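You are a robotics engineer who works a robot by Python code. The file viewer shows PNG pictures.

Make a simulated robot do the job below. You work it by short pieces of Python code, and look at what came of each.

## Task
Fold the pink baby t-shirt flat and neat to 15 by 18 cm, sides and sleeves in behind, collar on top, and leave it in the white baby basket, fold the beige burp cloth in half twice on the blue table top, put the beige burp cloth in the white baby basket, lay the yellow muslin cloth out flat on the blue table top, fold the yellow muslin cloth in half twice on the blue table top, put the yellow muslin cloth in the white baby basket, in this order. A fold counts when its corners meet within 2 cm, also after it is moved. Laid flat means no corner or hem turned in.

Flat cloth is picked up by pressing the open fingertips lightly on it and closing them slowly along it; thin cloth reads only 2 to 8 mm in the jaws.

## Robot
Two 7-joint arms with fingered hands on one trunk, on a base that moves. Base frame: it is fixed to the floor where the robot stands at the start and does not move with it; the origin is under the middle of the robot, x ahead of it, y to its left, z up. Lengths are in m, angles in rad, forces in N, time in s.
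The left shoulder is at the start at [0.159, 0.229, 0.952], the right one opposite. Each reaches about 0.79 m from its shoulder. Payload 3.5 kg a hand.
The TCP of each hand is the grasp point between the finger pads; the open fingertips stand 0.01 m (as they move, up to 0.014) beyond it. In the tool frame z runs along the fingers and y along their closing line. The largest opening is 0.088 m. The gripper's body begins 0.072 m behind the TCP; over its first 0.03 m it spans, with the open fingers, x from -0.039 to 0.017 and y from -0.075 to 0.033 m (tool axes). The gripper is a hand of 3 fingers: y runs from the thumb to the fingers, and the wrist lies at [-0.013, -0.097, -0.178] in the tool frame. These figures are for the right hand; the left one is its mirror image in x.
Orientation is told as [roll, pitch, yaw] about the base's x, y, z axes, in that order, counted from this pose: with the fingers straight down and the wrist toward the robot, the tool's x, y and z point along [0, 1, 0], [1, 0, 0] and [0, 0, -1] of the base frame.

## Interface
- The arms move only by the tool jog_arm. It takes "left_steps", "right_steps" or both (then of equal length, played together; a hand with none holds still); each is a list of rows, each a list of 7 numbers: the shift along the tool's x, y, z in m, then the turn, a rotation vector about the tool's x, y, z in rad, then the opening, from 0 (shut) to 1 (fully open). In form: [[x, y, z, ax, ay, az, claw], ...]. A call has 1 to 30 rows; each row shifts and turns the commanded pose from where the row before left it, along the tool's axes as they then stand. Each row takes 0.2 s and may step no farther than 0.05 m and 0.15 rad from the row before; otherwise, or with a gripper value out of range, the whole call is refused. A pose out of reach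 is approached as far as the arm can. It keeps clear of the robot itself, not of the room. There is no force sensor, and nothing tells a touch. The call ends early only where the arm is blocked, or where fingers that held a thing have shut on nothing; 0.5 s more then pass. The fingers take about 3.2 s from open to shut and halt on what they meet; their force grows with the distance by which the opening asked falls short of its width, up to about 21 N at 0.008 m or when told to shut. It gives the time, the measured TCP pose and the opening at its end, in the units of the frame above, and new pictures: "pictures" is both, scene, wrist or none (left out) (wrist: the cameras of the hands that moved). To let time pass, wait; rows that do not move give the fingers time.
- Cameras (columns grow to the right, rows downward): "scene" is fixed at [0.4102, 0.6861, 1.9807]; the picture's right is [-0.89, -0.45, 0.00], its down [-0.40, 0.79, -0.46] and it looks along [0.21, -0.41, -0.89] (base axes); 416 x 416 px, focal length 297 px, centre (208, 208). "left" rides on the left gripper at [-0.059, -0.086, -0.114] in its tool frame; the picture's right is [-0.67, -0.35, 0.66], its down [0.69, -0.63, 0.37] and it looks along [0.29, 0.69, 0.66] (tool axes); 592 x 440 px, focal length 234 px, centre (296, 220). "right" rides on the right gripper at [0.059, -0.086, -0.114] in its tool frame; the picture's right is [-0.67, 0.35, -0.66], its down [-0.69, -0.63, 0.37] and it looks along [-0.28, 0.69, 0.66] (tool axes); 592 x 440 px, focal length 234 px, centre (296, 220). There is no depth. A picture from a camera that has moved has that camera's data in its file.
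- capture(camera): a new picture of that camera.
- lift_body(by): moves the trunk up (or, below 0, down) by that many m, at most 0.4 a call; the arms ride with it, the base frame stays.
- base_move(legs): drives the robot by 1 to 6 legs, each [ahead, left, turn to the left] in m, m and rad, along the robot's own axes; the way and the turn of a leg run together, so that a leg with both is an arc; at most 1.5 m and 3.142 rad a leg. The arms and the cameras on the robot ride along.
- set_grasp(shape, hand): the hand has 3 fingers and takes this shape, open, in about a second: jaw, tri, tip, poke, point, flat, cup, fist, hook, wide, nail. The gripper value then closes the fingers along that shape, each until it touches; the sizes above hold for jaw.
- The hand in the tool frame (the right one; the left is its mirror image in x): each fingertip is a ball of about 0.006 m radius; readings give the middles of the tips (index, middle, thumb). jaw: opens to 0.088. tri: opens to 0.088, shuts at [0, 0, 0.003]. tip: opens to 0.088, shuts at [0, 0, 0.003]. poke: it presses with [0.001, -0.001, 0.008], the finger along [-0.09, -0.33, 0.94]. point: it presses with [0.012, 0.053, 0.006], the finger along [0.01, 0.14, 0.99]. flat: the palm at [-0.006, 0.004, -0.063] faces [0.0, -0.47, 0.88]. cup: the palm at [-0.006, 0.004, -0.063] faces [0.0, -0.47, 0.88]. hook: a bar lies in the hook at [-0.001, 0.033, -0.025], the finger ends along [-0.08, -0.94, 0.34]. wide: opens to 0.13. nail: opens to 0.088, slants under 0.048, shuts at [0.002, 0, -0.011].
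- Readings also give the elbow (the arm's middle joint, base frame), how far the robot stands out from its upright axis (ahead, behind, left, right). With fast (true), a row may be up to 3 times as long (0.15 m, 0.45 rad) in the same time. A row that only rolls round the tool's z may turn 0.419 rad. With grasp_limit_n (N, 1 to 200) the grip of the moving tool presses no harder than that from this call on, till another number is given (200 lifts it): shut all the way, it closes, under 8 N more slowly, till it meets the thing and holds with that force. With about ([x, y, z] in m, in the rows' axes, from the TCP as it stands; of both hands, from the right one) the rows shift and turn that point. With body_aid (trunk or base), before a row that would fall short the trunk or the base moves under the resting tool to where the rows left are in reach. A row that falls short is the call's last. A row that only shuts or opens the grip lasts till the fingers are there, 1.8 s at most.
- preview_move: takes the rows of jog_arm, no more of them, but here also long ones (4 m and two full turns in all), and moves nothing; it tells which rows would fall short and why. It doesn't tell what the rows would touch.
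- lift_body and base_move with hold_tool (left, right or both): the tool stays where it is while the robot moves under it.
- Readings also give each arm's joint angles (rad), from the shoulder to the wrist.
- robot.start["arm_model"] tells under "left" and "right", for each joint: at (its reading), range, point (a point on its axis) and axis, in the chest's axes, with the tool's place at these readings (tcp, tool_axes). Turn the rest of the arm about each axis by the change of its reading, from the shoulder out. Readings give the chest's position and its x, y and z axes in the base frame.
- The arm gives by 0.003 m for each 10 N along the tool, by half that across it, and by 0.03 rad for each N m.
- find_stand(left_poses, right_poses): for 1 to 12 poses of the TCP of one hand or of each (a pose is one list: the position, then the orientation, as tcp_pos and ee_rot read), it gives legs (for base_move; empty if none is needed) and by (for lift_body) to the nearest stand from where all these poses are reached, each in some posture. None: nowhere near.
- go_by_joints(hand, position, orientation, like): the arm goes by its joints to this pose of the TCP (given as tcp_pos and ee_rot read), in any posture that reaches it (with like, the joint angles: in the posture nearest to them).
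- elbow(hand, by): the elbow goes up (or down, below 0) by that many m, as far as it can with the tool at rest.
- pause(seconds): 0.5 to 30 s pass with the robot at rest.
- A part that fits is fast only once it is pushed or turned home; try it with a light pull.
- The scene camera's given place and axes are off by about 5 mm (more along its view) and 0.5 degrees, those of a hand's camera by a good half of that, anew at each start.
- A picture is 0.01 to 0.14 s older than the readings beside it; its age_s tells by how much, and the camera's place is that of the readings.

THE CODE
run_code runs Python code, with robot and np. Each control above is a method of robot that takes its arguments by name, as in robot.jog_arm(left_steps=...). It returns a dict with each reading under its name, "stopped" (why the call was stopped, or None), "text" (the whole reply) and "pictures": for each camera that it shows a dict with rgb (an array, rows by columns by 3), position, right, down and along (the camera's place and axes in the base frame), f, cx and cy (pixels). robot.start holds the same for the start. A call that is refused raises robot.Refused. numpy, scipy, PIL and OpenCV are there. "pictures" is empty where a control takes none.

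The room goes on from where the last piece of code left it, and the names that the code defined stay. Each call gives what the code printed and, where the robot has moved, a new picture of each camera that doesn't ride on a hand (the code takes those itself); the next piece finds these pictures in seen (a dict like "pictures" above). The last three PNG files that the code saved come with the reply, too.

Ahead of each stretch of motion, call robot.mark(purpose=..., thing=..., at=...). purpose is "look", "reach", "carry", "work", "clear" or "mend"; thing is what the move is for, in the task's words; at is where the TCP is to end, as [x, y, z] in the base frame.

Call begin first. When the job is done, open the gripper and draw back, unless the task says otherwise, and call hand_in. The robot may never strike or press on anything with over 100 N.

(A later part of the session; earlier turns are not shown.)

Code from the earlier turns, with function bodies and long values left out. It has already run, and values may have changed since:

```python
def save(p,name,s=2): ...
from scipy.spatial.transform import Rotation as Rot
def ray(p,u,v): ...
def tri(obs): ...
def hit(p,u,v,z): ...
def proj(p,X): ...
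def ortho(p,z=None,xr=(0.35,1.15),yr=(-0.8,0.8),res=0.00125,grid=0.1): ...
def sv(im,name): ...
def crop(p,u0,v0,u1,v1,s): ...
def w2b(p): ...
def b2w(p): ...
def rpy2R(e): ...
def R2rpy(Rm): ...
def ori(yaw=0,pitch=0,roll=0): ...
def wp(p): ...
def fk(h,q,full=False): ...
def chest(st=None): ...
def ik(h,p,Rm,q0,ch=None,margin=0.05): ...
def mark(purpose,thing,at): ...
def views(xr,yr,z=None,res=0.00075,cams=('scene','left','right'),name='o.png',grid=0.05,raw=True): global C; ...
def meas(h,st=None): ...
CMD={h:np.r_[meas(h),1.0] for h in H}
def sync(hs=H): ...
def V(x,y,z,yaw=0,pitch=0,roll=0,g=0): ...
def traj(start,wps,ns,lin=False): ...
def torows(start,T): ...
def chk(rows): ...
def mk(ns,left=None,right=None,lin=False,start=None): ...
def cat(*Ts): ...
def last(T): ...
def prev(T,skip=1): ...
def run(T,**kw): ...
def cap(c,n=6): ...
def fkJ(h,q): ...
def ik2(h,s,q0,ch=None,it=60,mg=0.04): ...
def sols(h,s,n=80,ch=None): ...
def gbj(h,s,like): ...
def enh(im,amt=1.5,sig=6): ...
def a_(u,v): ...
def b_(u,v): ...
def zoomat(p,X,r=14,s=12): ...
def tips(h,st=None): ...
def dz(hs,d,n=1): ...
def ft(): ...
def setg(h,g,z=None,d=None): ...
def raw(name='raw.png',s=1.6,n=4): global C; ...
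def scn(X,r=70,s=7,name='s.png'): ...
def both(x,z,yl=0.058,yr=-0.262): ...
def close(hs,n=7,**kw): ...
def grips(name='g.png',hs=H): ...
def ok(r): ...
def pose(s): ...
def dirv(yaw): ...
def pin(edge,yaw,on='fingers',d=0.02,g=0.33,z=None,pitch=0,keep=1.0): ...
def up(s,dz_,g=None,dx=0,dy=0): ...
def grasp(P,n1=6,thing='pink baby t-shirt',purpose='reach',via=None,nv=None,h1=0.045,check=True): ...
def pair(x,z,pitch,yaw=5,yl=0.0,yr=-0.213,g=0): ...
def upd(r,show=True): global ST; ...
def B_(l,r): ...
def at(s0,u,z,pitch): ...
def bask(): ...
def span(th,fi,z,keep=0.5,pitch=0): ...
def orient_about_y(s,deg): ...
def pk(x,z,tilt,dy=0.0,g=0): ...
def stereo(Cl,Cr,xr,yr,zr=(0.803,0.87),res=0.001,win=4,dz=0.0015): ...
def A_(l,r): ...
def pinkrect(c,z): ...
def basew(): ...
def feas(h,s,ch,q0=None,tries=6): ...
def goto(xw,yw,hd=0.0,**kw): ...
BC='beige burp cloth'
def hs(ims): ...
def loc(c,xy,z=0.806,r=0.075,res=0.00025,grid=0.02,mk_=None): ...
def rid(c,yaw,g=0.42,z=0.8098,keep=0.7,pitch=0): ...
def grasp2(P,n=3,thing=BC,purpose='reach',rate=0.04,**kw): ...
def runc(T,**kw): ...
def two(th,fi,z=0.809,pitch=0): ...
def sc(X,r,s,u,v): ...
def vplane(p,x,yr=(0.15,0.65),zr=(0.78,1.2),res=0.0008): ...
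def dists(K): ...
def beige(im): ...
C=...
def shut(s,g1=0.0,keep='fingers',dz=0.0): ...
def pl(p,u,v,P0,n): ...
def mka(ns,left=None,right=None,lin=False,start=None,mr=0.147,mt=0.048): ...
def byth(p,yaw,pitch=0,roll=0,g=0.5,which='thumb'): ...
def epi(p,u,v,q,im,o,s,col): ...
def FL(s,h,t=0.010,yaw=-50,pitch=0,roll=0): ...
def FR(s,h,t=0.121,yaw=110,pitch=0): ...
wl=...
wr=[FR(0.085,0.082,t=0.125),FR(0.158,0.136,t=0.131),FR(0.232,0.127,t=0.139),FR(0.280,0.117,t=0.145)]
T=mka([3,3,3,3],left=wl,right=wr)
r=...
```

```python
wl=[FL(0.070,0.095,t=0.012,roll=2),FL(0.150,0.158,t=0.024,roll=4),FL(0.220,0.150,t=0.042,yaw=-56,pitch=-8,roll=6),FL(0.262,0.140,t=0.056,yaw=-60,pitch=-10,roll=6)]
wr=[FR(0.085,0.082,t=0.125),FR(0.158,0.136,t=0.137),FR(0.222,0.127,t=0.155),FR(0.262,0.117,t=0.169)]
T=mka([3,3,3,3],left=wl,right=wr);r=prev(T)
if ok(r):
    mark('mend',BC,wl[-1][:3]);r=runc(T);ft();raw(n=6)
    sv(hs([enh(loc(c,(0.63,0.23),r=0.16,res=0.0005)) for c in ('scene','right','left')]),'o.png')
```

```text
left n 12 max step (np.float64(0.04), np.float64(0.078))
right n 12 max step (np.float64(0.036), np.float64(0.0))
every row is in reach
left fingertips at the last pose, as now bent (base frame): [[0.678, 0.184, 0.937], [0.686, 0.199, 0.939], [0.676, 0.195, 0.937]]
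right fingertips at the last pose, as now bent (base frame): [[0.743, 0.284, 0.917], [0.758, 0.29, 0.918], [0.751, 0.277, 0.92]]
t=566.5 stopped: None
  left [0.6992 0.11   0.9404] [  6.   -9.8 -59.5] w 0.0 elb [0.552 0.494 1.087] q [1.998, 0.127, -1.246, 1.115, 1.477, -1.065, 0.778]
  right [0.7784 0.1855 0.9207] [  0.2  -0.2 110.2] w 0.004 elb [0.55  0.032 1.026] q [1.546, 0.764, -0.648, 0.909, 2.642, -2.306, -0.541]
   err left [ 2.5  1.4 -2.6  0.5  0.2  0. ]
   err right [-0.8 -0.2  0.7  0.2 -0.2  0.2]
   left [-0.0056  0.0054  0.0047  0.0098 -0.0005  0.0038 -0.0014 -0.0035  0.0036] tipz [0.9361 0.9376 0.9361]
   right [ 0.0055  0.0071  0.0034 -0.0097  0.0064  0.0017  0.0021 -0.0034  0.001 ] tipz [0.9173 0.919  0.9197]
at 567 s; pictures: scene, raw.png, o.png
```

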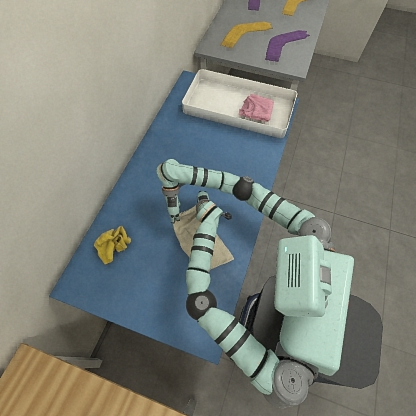

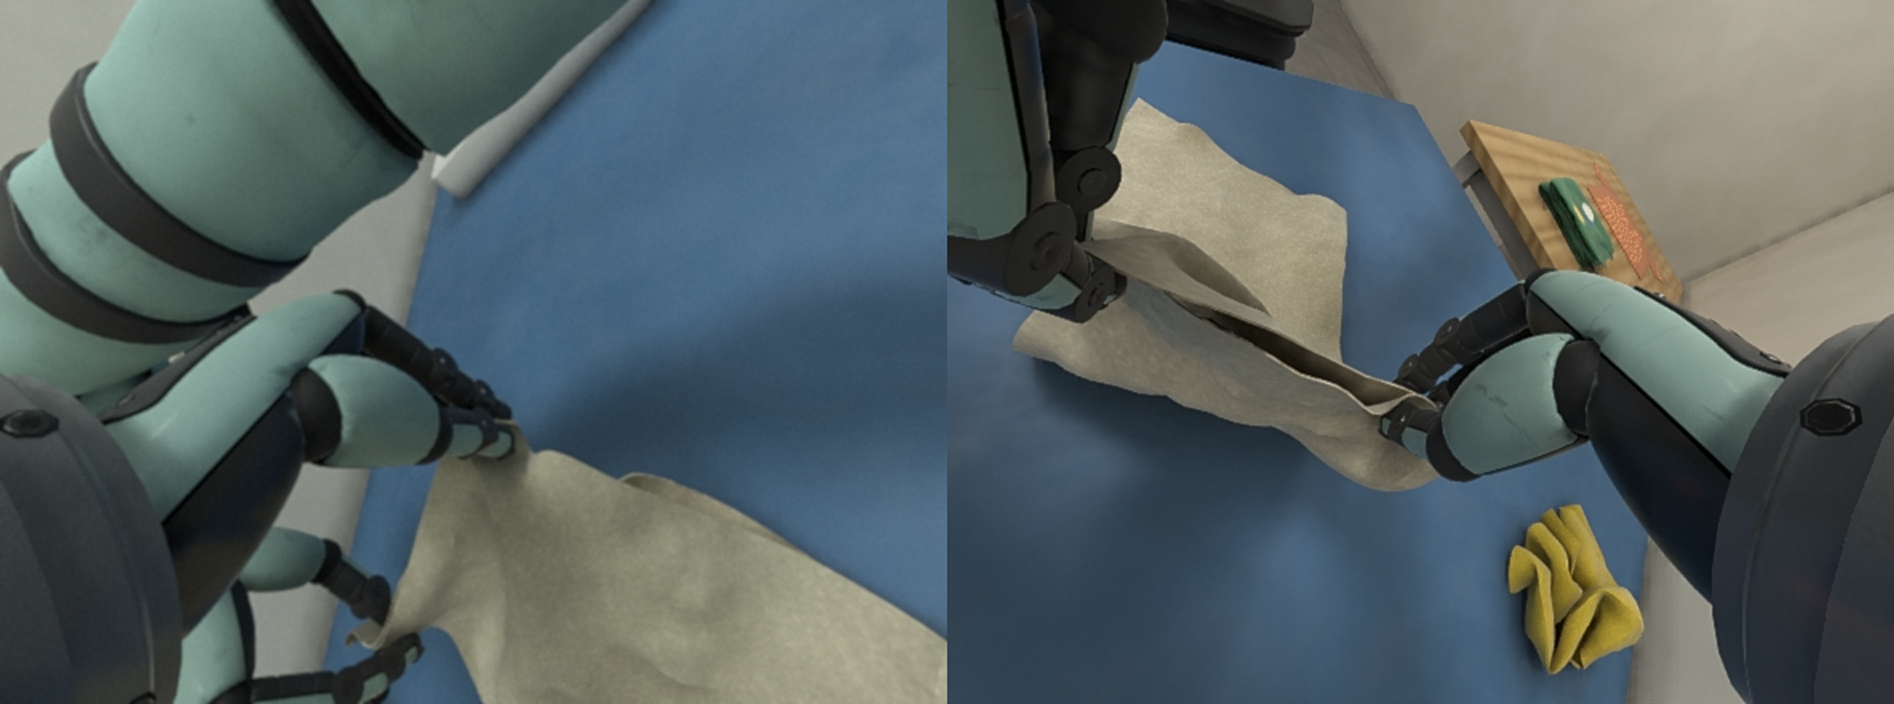

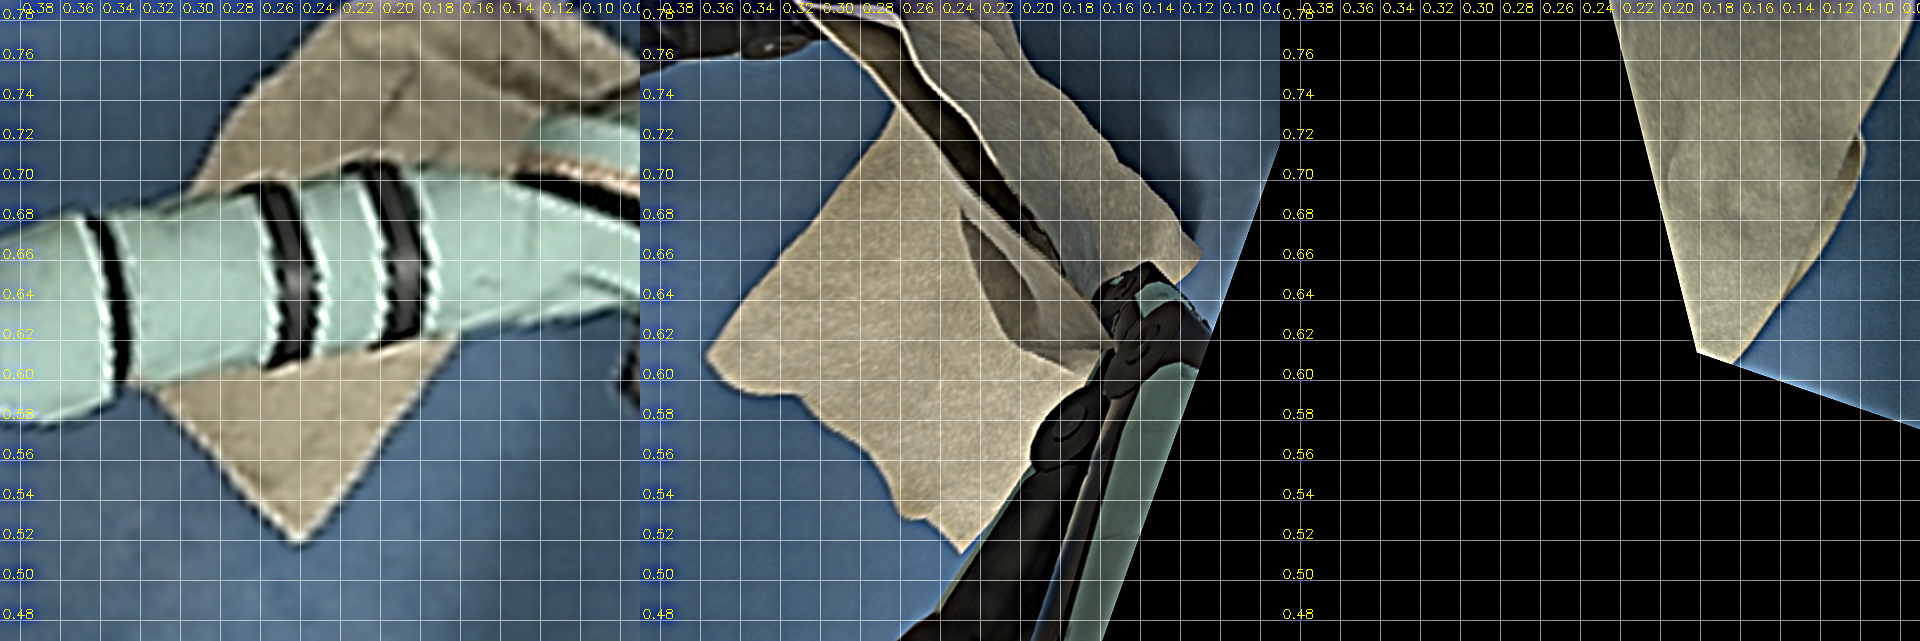

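```python
from scipy.optimize import least_squares
def lean(yaw,tip_dir,ang):
    """orientation (yaw,pitch,roll) with the fingertips leaned by ang deg toward the heading tip_dir"""
    d=np.r_[dirv(tip_dir),0];ax=np.cross([0,0,-1.],d)
    Rt=Rot.from_rotvec(ax*np.radians(ang)).as_matrix()@ori(yaw,0,0)
    f=least_squares(lambda a:(ori(*a)-Rt).ravel(),[yaw,0,0]);return f.x
K_=np.array([0.513,0.235]);E=52;e1=dirv(E);e2=dirv(E-90)
def FL(s,h,t=0.011,yaw=-45,ang=0): return V(*(K_+t*e1+s*e2),0.803+h,*lean(yaw,E-90,ang),0)
def FR(s,h,t=0.124,yaw=110,ang=0): return V(*(K_+t*e1+s*e2),0.803+h,*lean(yaw,E-90,ang),0)
wl=[FL(0.198,0.143,yaw=-54,ang=12),FL(0.135,0.087,yaw=-46,ang=24),FL(0.078,0.040,yaw=-42,ang=32)]
wr=[FR(0.203,0.122,ang=6),FR(0.143,0.073,ang=20),FR(0.092,0.035,ang=30)]
print(np.array(wl),np.array(wr))
T=mka([3,5,5],left=wl,right=wr);r=prev(T)
```

```text
[[  0.6758   0.1218   0.946  -54.3386 -11.5286   3.353    0.    ]
 [  0.6262   0.1606   0.89   -46.7459 -23.752    3.5457   0.    ]
 [  0.5812   0.1956   0.843  -42.7137 -31.9128   2.4959   0.    ]] [[  0.7493   0.2077   0.925  109.8584   5.0857  -3.1879   0.    ]
 [  0.702    0.2447   0.876  108.3772  16.8609 -10.9169   0.    ]
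 [  0.6618   0.2761   0.838  106.1881  25.0889 -17.0115   0.    ]]
left n 13 max step (np.float64(0.02), np.float64(0.059))
right n 13 max step (np.float64(0.017), np.float64(0.053))
every row is in reach
left fingertips at the last pose, as now bent (base frame): [[0.556, 0.256, 0.841], [0.56, 0.273, 0.838], [0.551, 0.265, 0.836]]
right fingertips at the last pose, as now bent (base frame): [[0.618, 0.358, 0.831], [0.631, 0.365, 0.836], [0.623, 0.352, 0.839]]
at 567 s; pictures: scene
```

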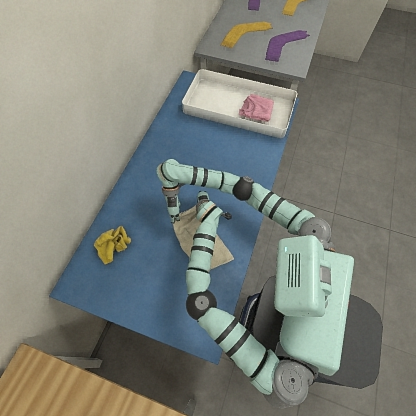

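```python
mark('work',BC,wl[-1][:3]);r=runc(T);ft();raw(n=8)
sv(hs([enh(loc(c,(0.62,0.23),r=0.14,res=0.0004)) for c in ('left','right')]),'o.png')
scn((0.62,0.23,0.82),r=40,s=12)
```

```text
t=569.7 stopped: None
  left [0.5826 0.1971 0.8417] [  2.6 -31.7 -42.7] w 0.0 elb [0.565 0.583 0.981] q [1.614, 0.318, -1.494, 2.032, 0.532, -1.606, 2.023]
  right [0.6612 0.2762 0.8381] [-16.8  24.9 106.5] w 0.004 elb [0.516 0.003 0.945] q [1.237, 0.78, -0.742, 1.97, 1.883, -1.97, -0.11]
   err left [ 1.4  1.4 -1.3 -0.   0.2  0.1]
   err right [-0.6  0.2  0.1  0.3 -0.2  0.2]
   left [-0.0056  0.0054  0.0047  0.0089  0.0004  0.0038 -0.0014 -0.0035  0.0036] tipz [0.8403 0.839  0.8367]
   right [ 0.0055  0.0071  0.0034 -0.0097  0.0064  0.0017  0.0021 -0.0034  0.001 ] tipz [0.8307 0.8365 0.8381]
at 570 s; pictures: scene, raw.png, o.png, s.png
```

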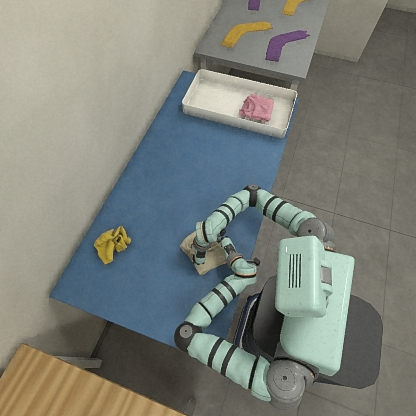

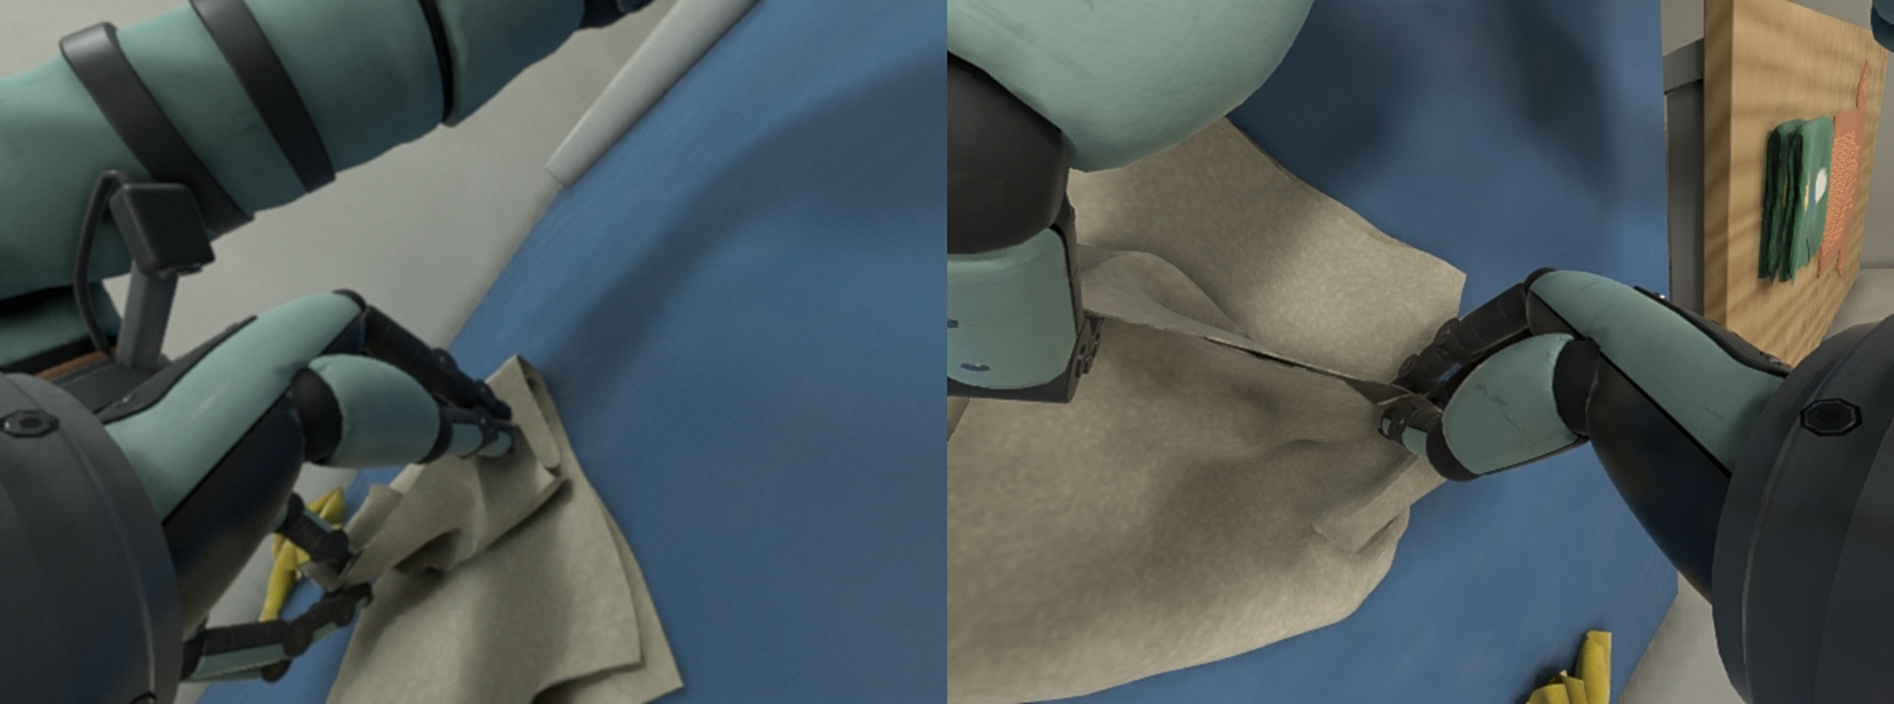

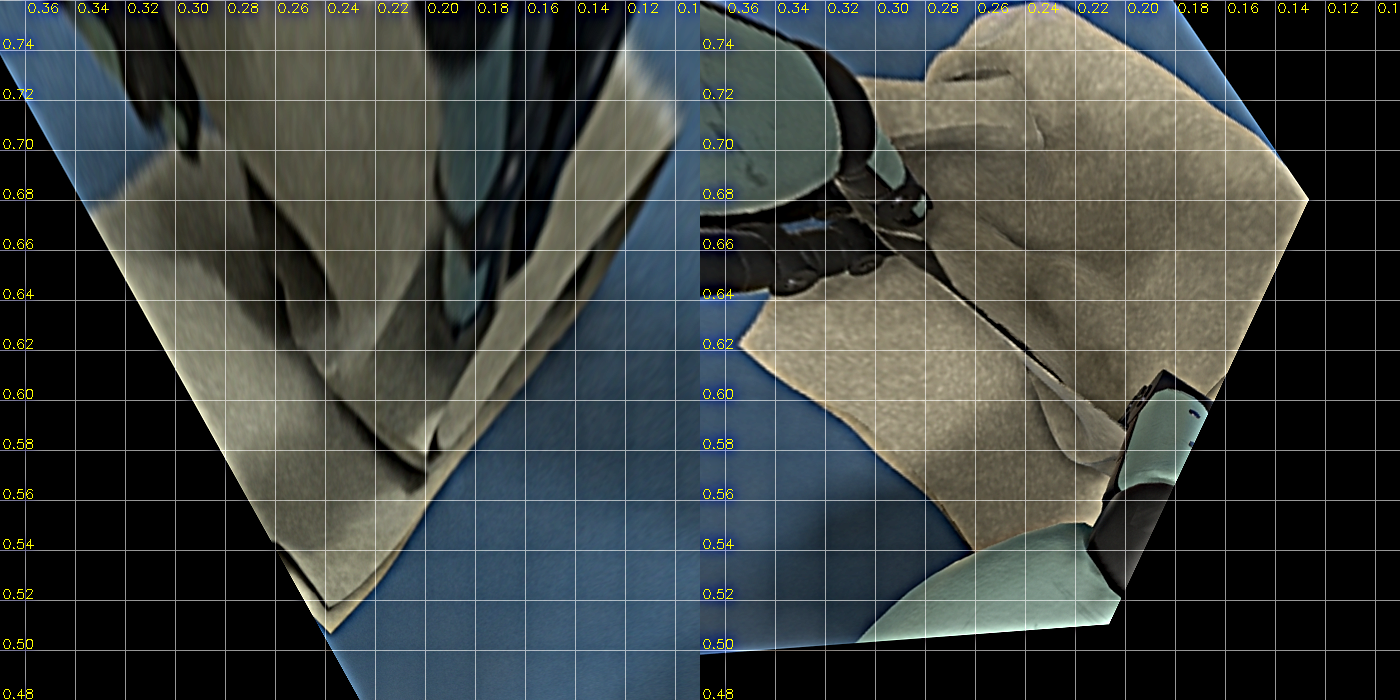

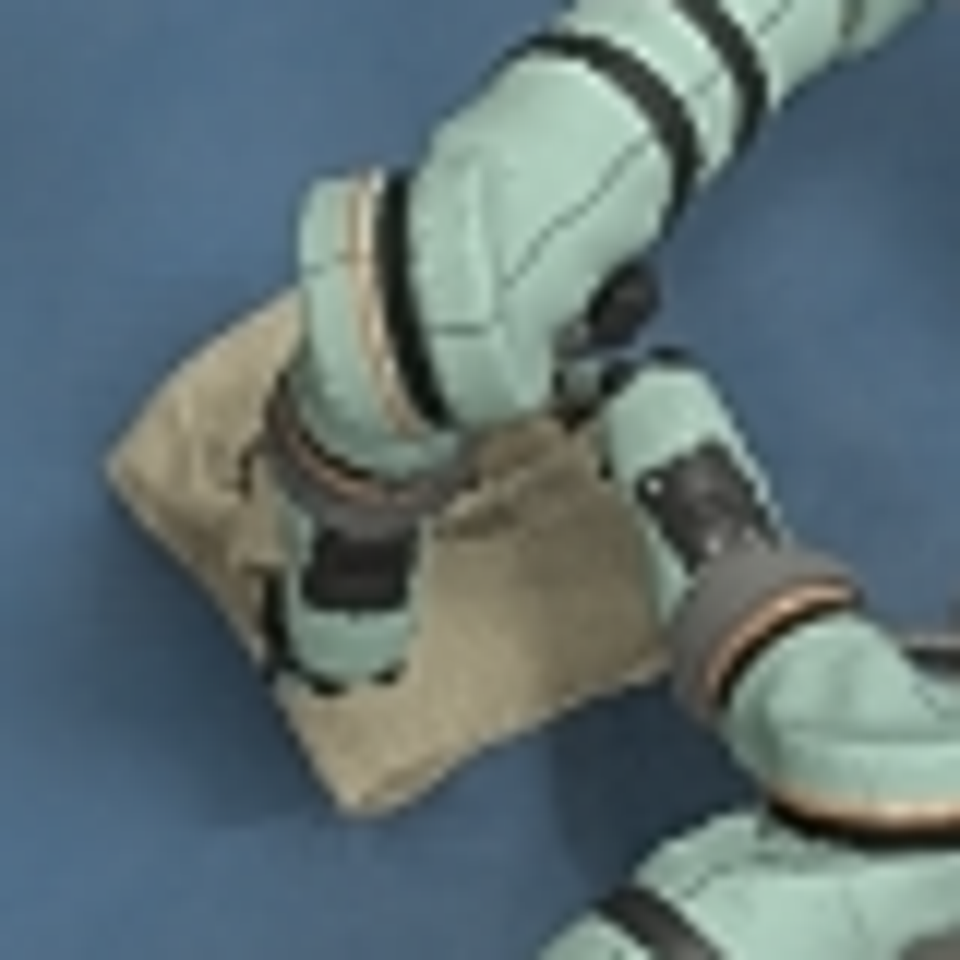

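```python
K_=np.array([0.508,0.238]);E=52;e1=dirv(E);e2=dirv(E-90)
wl=[FL(0.066,0.040,t=0.012,yaw=-42,ang=35),FL(0.058,0.036,t=0.012,yaw=-42,ang=36)]
wr=[FR(0.066,0.033,ang=32),FR(0.050,0.0145,ang=32)]
T=mka([3,3],left=wl,right=wr);r=prev(T)
if ok(r):
    mark('work',BC,wr[-1][:3]);r=runc(T);ft();raw(n=8)
    sv(hs([enh(loc(c,(0.60,0.25),r=0.14,res=0.0004)) for c in ('left','right')]),'o.png')
```

```text
left n 6 max step (np.float64(0.008), np.float64(0.023))
right n 6 max step (np.float64(0.014), np.float64(0.017))
every row is in reach
left fingertips at the last pose, as now bent (base frame): [[0.534, 0.269, 0.837], [0.539, 0.286, 0.835], [0.53, 0.278, 0.832]]
right fingertips at the last pose, as now bent (base frame): [[0.577, 0.381, 0.81], [0.59, 0.389, 0.816], [0.582, 0.376, 0.818]]
t=571.5 stopped: None
  left [0.5625 0.2134 0.8373] [  3. -36. -43.] w 0.0 elb [0.559 0.595 0.957] q [1.534, 0.332, -1.534, 2.126, 0.412, -1.709, 2.072]
  right [0.6227 0.3048 0.8186] [-18.2  26.6 105.9] w 0.004 elb [0.518 0.018 0.932] q [1.225, 0.721, -0.836, 2.091, 1.78, -1.986, 0.051]
   err left [ 1.4  1.6 -1.7 -0.1 -0.1  0.1]
   err right [-1.  -0.2  1.1  0.3 -0.1  0.1]
   left [-0.0056  0.0054  0.0047  0.01   -0.0004  0.0037 -0.0014 -0.0035  0.0036] tipz [0.8364 0.8345 0.8323]
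   right [ 0.0055  0.0071  0.0034 -0.0097  0.0064  0.0017  0.0021 -0.0034  0.001 ] tipz [0.811  0.817  0.8187]
at 571 s; pictures: scene, raw.png, o.png
```

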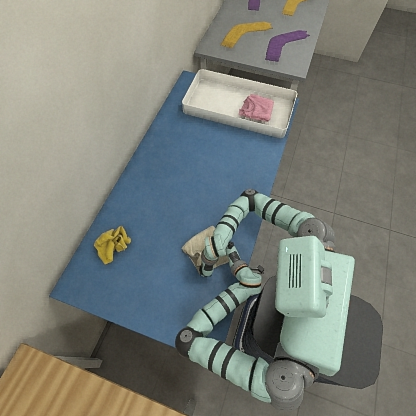

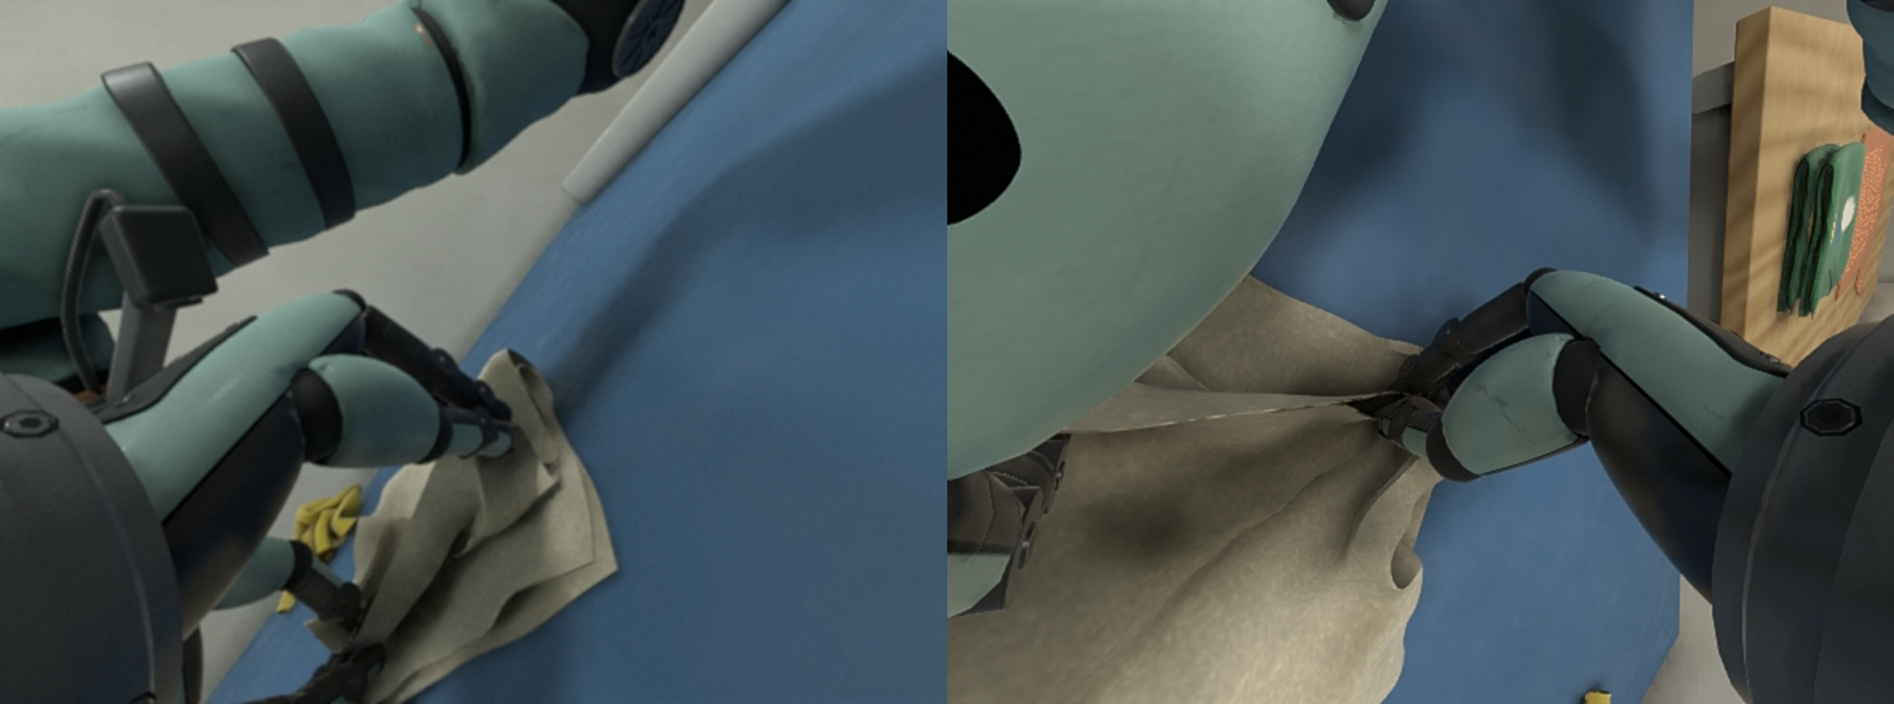

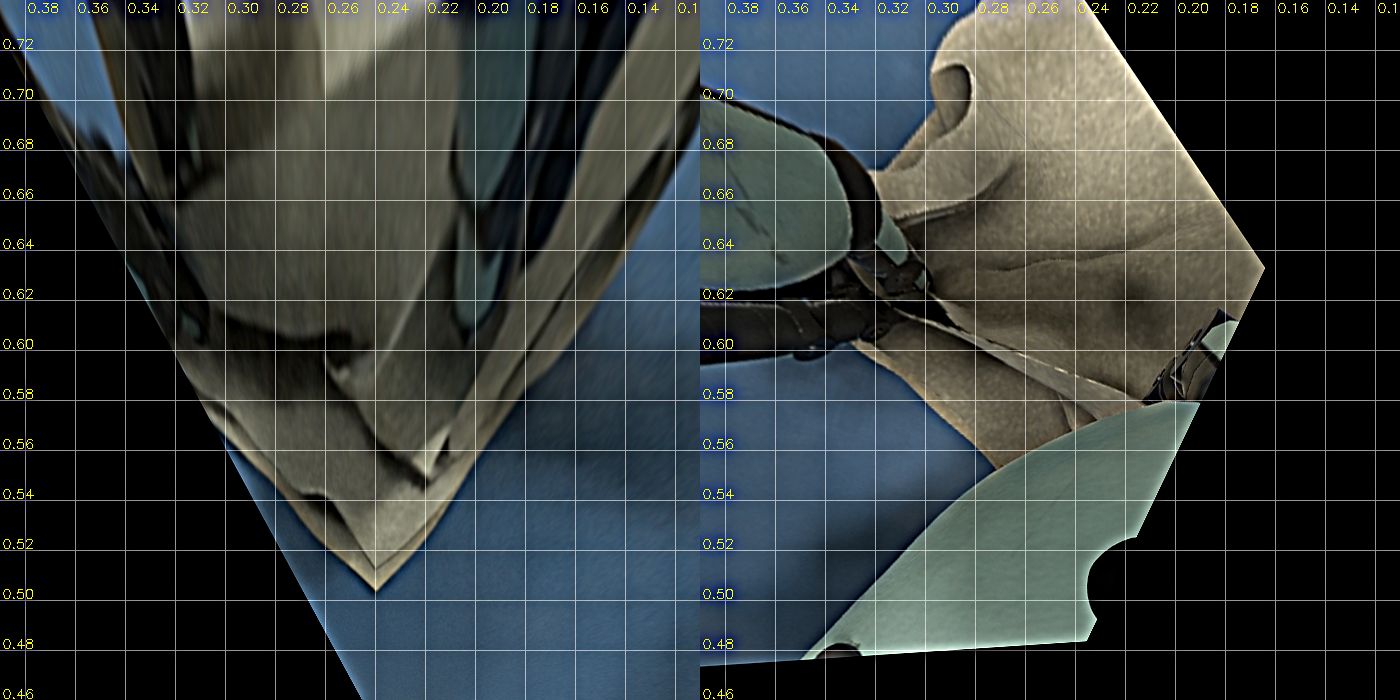

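```python
K_=np.array([0.503,0.240]);E=46;e1=dirv(E);e2=dirv(E-90)
a=FR(0.036,0.021,t=0.127,ang=30);b=FR(0.022,0.020,t=0.124,ang=24);c_=FR(0.021,0.0135,t=0.124,ang=8)
d_=shut(c_,0.25,keep='thumb');d_[3:6]=[108,-4,0];d_[2]=0.8165
e_=up(d_,0.035,g=0.35)
T=mka([1,3,2,4,3],right=[a,b,c_,d_,e_]);r=prev(T)
if ok(r):
    mark('work',BC,c_[:3]);r=runc(T);ft();raw(n=8)
    sv(hs([enh(loc(c,(0.60,0.25),r=0.14,res=0.0004)) for c in ('left','right')]),'o.png')
```

```text
right n 13 max step (np.float64(0.017), np.float64(0.145))
every row is in reach
right fingertips at the last pose, as now bent (base frame): [[0.549, 0.4, 0.849], [0.564, 0.406, 0.85], [0.556, 0.393, 0.851]]
t=575.1 stopped: None
  left [0.5606 0.2117 0.8378] [  3.  -35.8 -43. ] w 0.0 elb [0.56  0.592 0.96 ] q [1.548, 0.325, -1.538, 2.128, 0.428, -1.719, 2.086]
  right [0.6015 0.3254 0.8508] [ -0.1  -4.  108.1] w 0.029 elb [0.5   0.007 0.908] q [1.105, 0.712, -0.576, 1.908, 2.204, -1.803, -0.129]
   err right [ 1.   0.5 -0.7  0.1 -0.  -0.1]
   left [-0.0056  0.0054  0.0047  0.01   -0.0004  0.0037 -0.0014 -0.0035  0.0036] tipz [0.8369 0.835  0.8328]
   right [ 0.0048  0.0211  0.0035 -0.0089  0.0205  0.0031  0.0004 -0.0226  0.0035] tipz [0.8488 0.8492 0.8457]
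at 575 s; pictures: scene, raw.png, o.png
```

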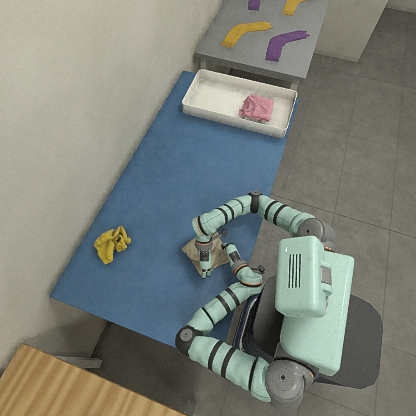

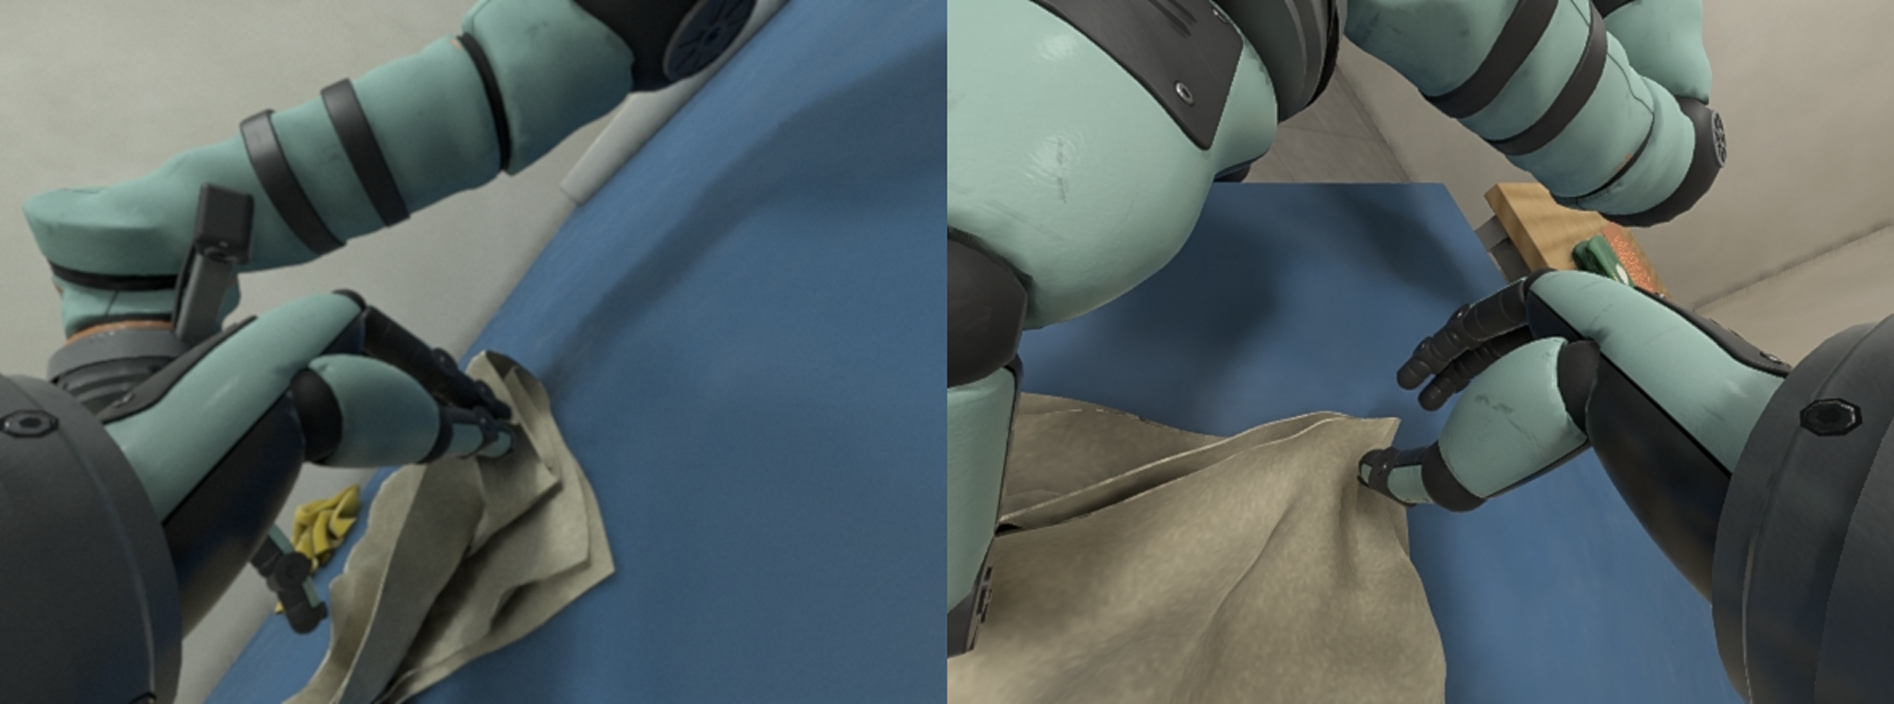

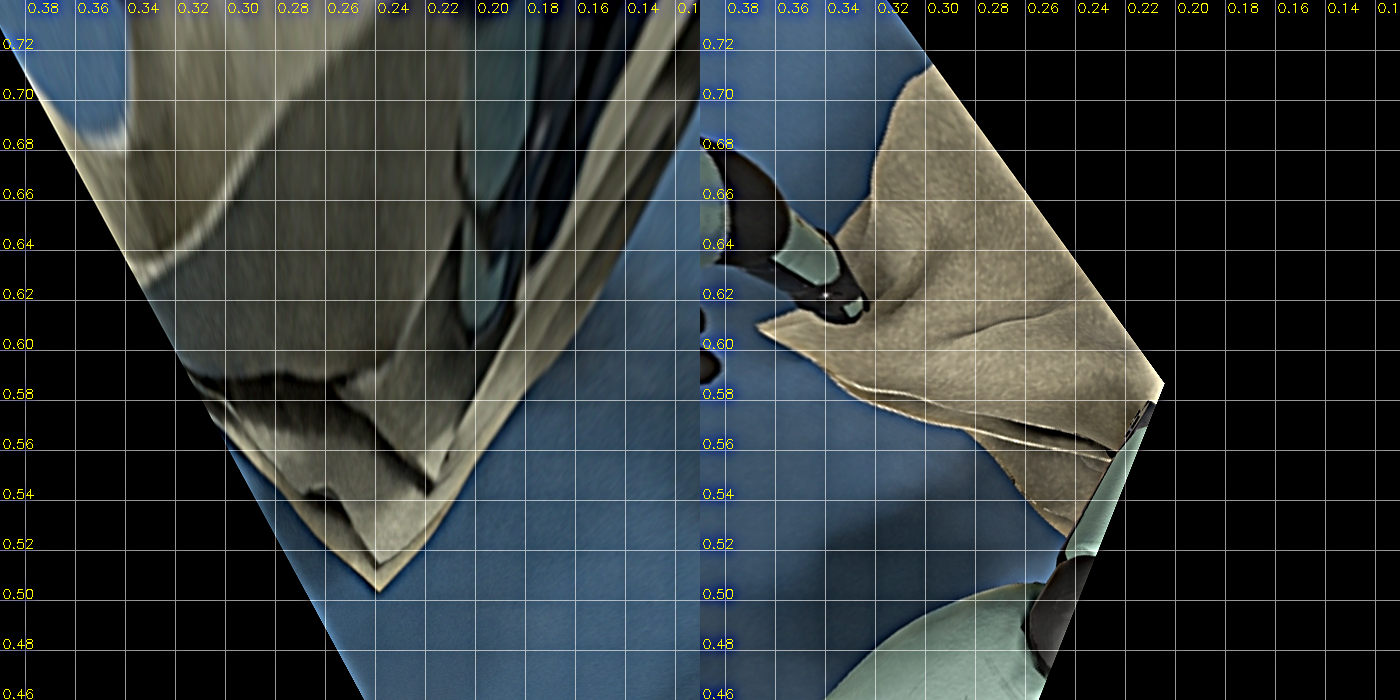

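```python
import inspect
print(CMD)
raw()
```

```text
{'left': array([  0.5611,   0.2117,   0.839 , -42.94  , -35.8987,   2.9013,   0.    ]), 'right': array([  0.6005,   0.325 ,   0.8515, 108.    ,  -4.    ,   0.    ,   0.35  ])}
at 575 s; pictures: raw.png
```

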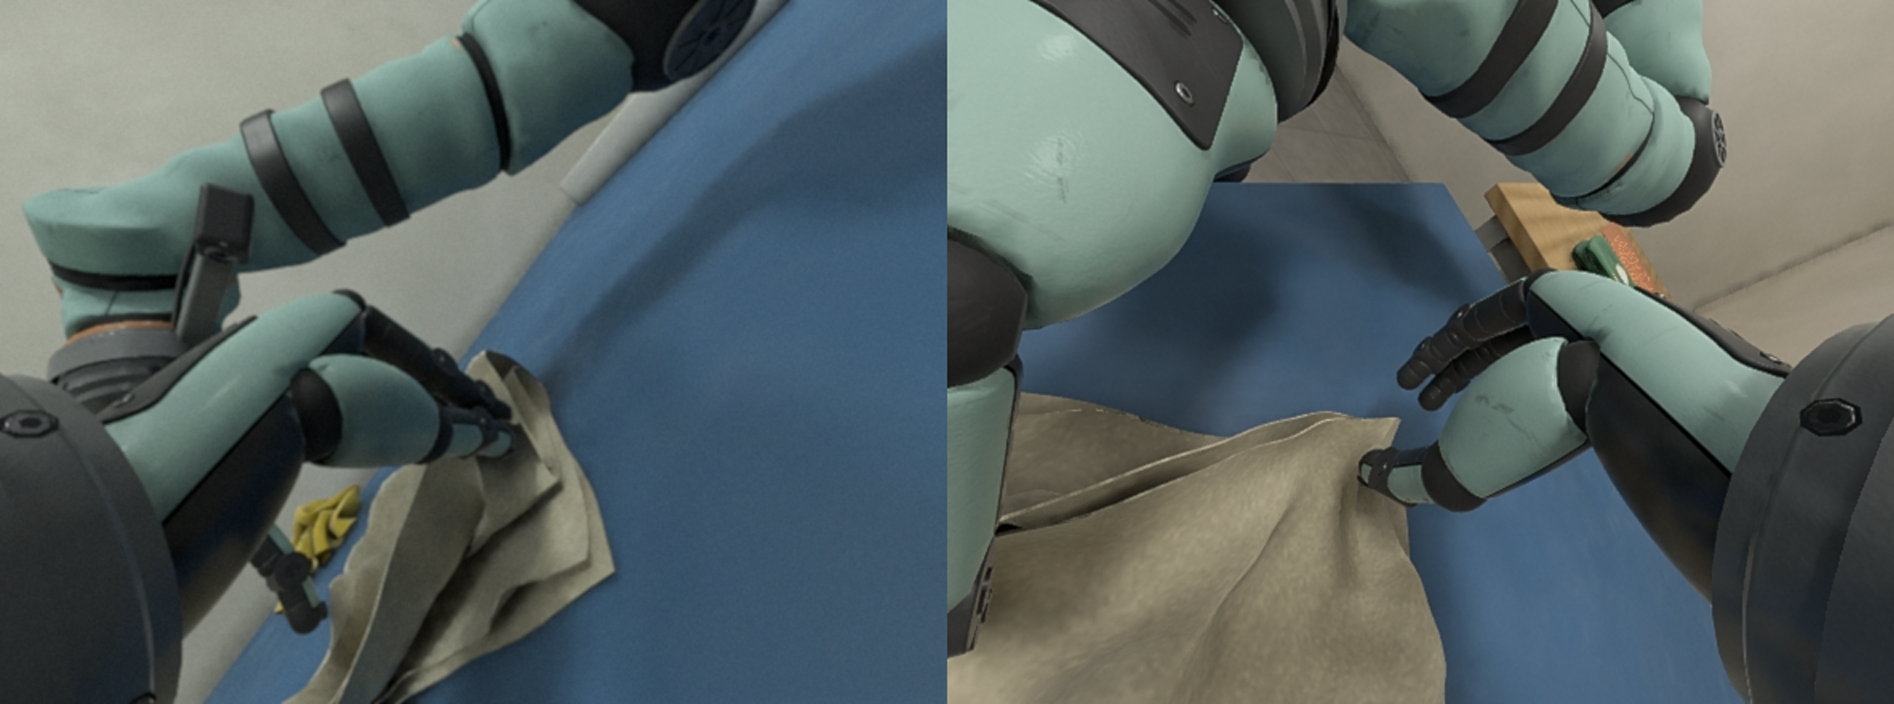

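```python
scn(np.array([0.6,0.25,0.81]),r=70,s=7)
```

```text
at 575 s; pictures: s.png
```

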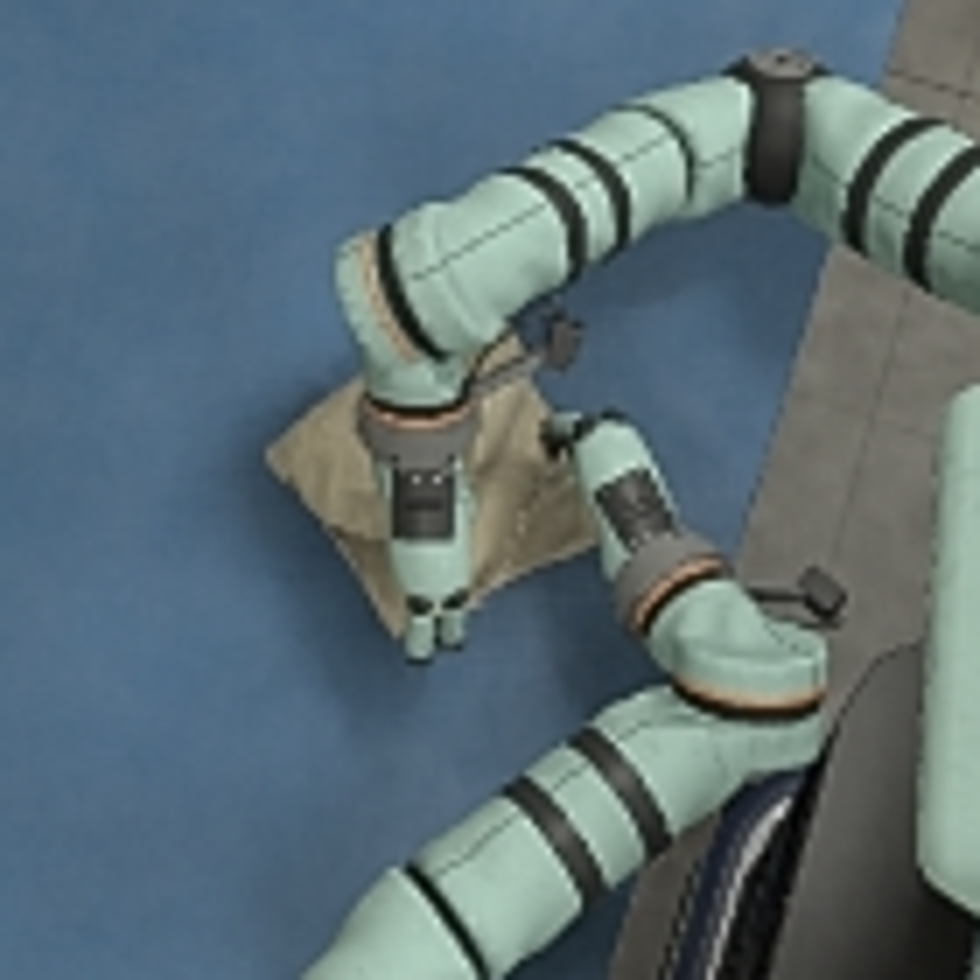

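```python
def PK(s,t,z=0.81): return np.r_[K_+t*e1+s*e2,z]
def stt(p): d=np.array(p[:2])-K_; return round(float(d@e2),4),round(float(d@e1),4)
ims=[loc(c,(0.615,0.24),z=0.812,r=0.15,res=0.0005,grid=0.05,mk_=[PK(0,0),PK(0.12,0.06),PK(0.06,0.09),PK(0.165,0),PK(0,0.165),PK(0.165,0.165)]) for c in ('scene','left','right')]
sv(hs(ims),'o.png')
sv(hs([enh(crop(C['left'],170,200,410,440,4)),enh(crop(C['right'],0,200,340,440,3))]),'c.png')
print(stt(CMD['left']),stt(CMD['right']));ft()
```

```text
(0.0614, 0.02) (0.0111, 0.1289)
   left [-0.0056  0.0054  0.0047  0.01   -0.0004  0.0037 -0.0014 -0.0035  0.0036] tipz [0.8369 0.835  0.8328]
   right [ 0.0048  0.0211  0.0035 -0.0089  0.0205  0.0031  0.0004 -0.0226  0.0035] tipz [0.8488 0.8492 0.8457]
at 575 s; pictures: o.png, c.png
```

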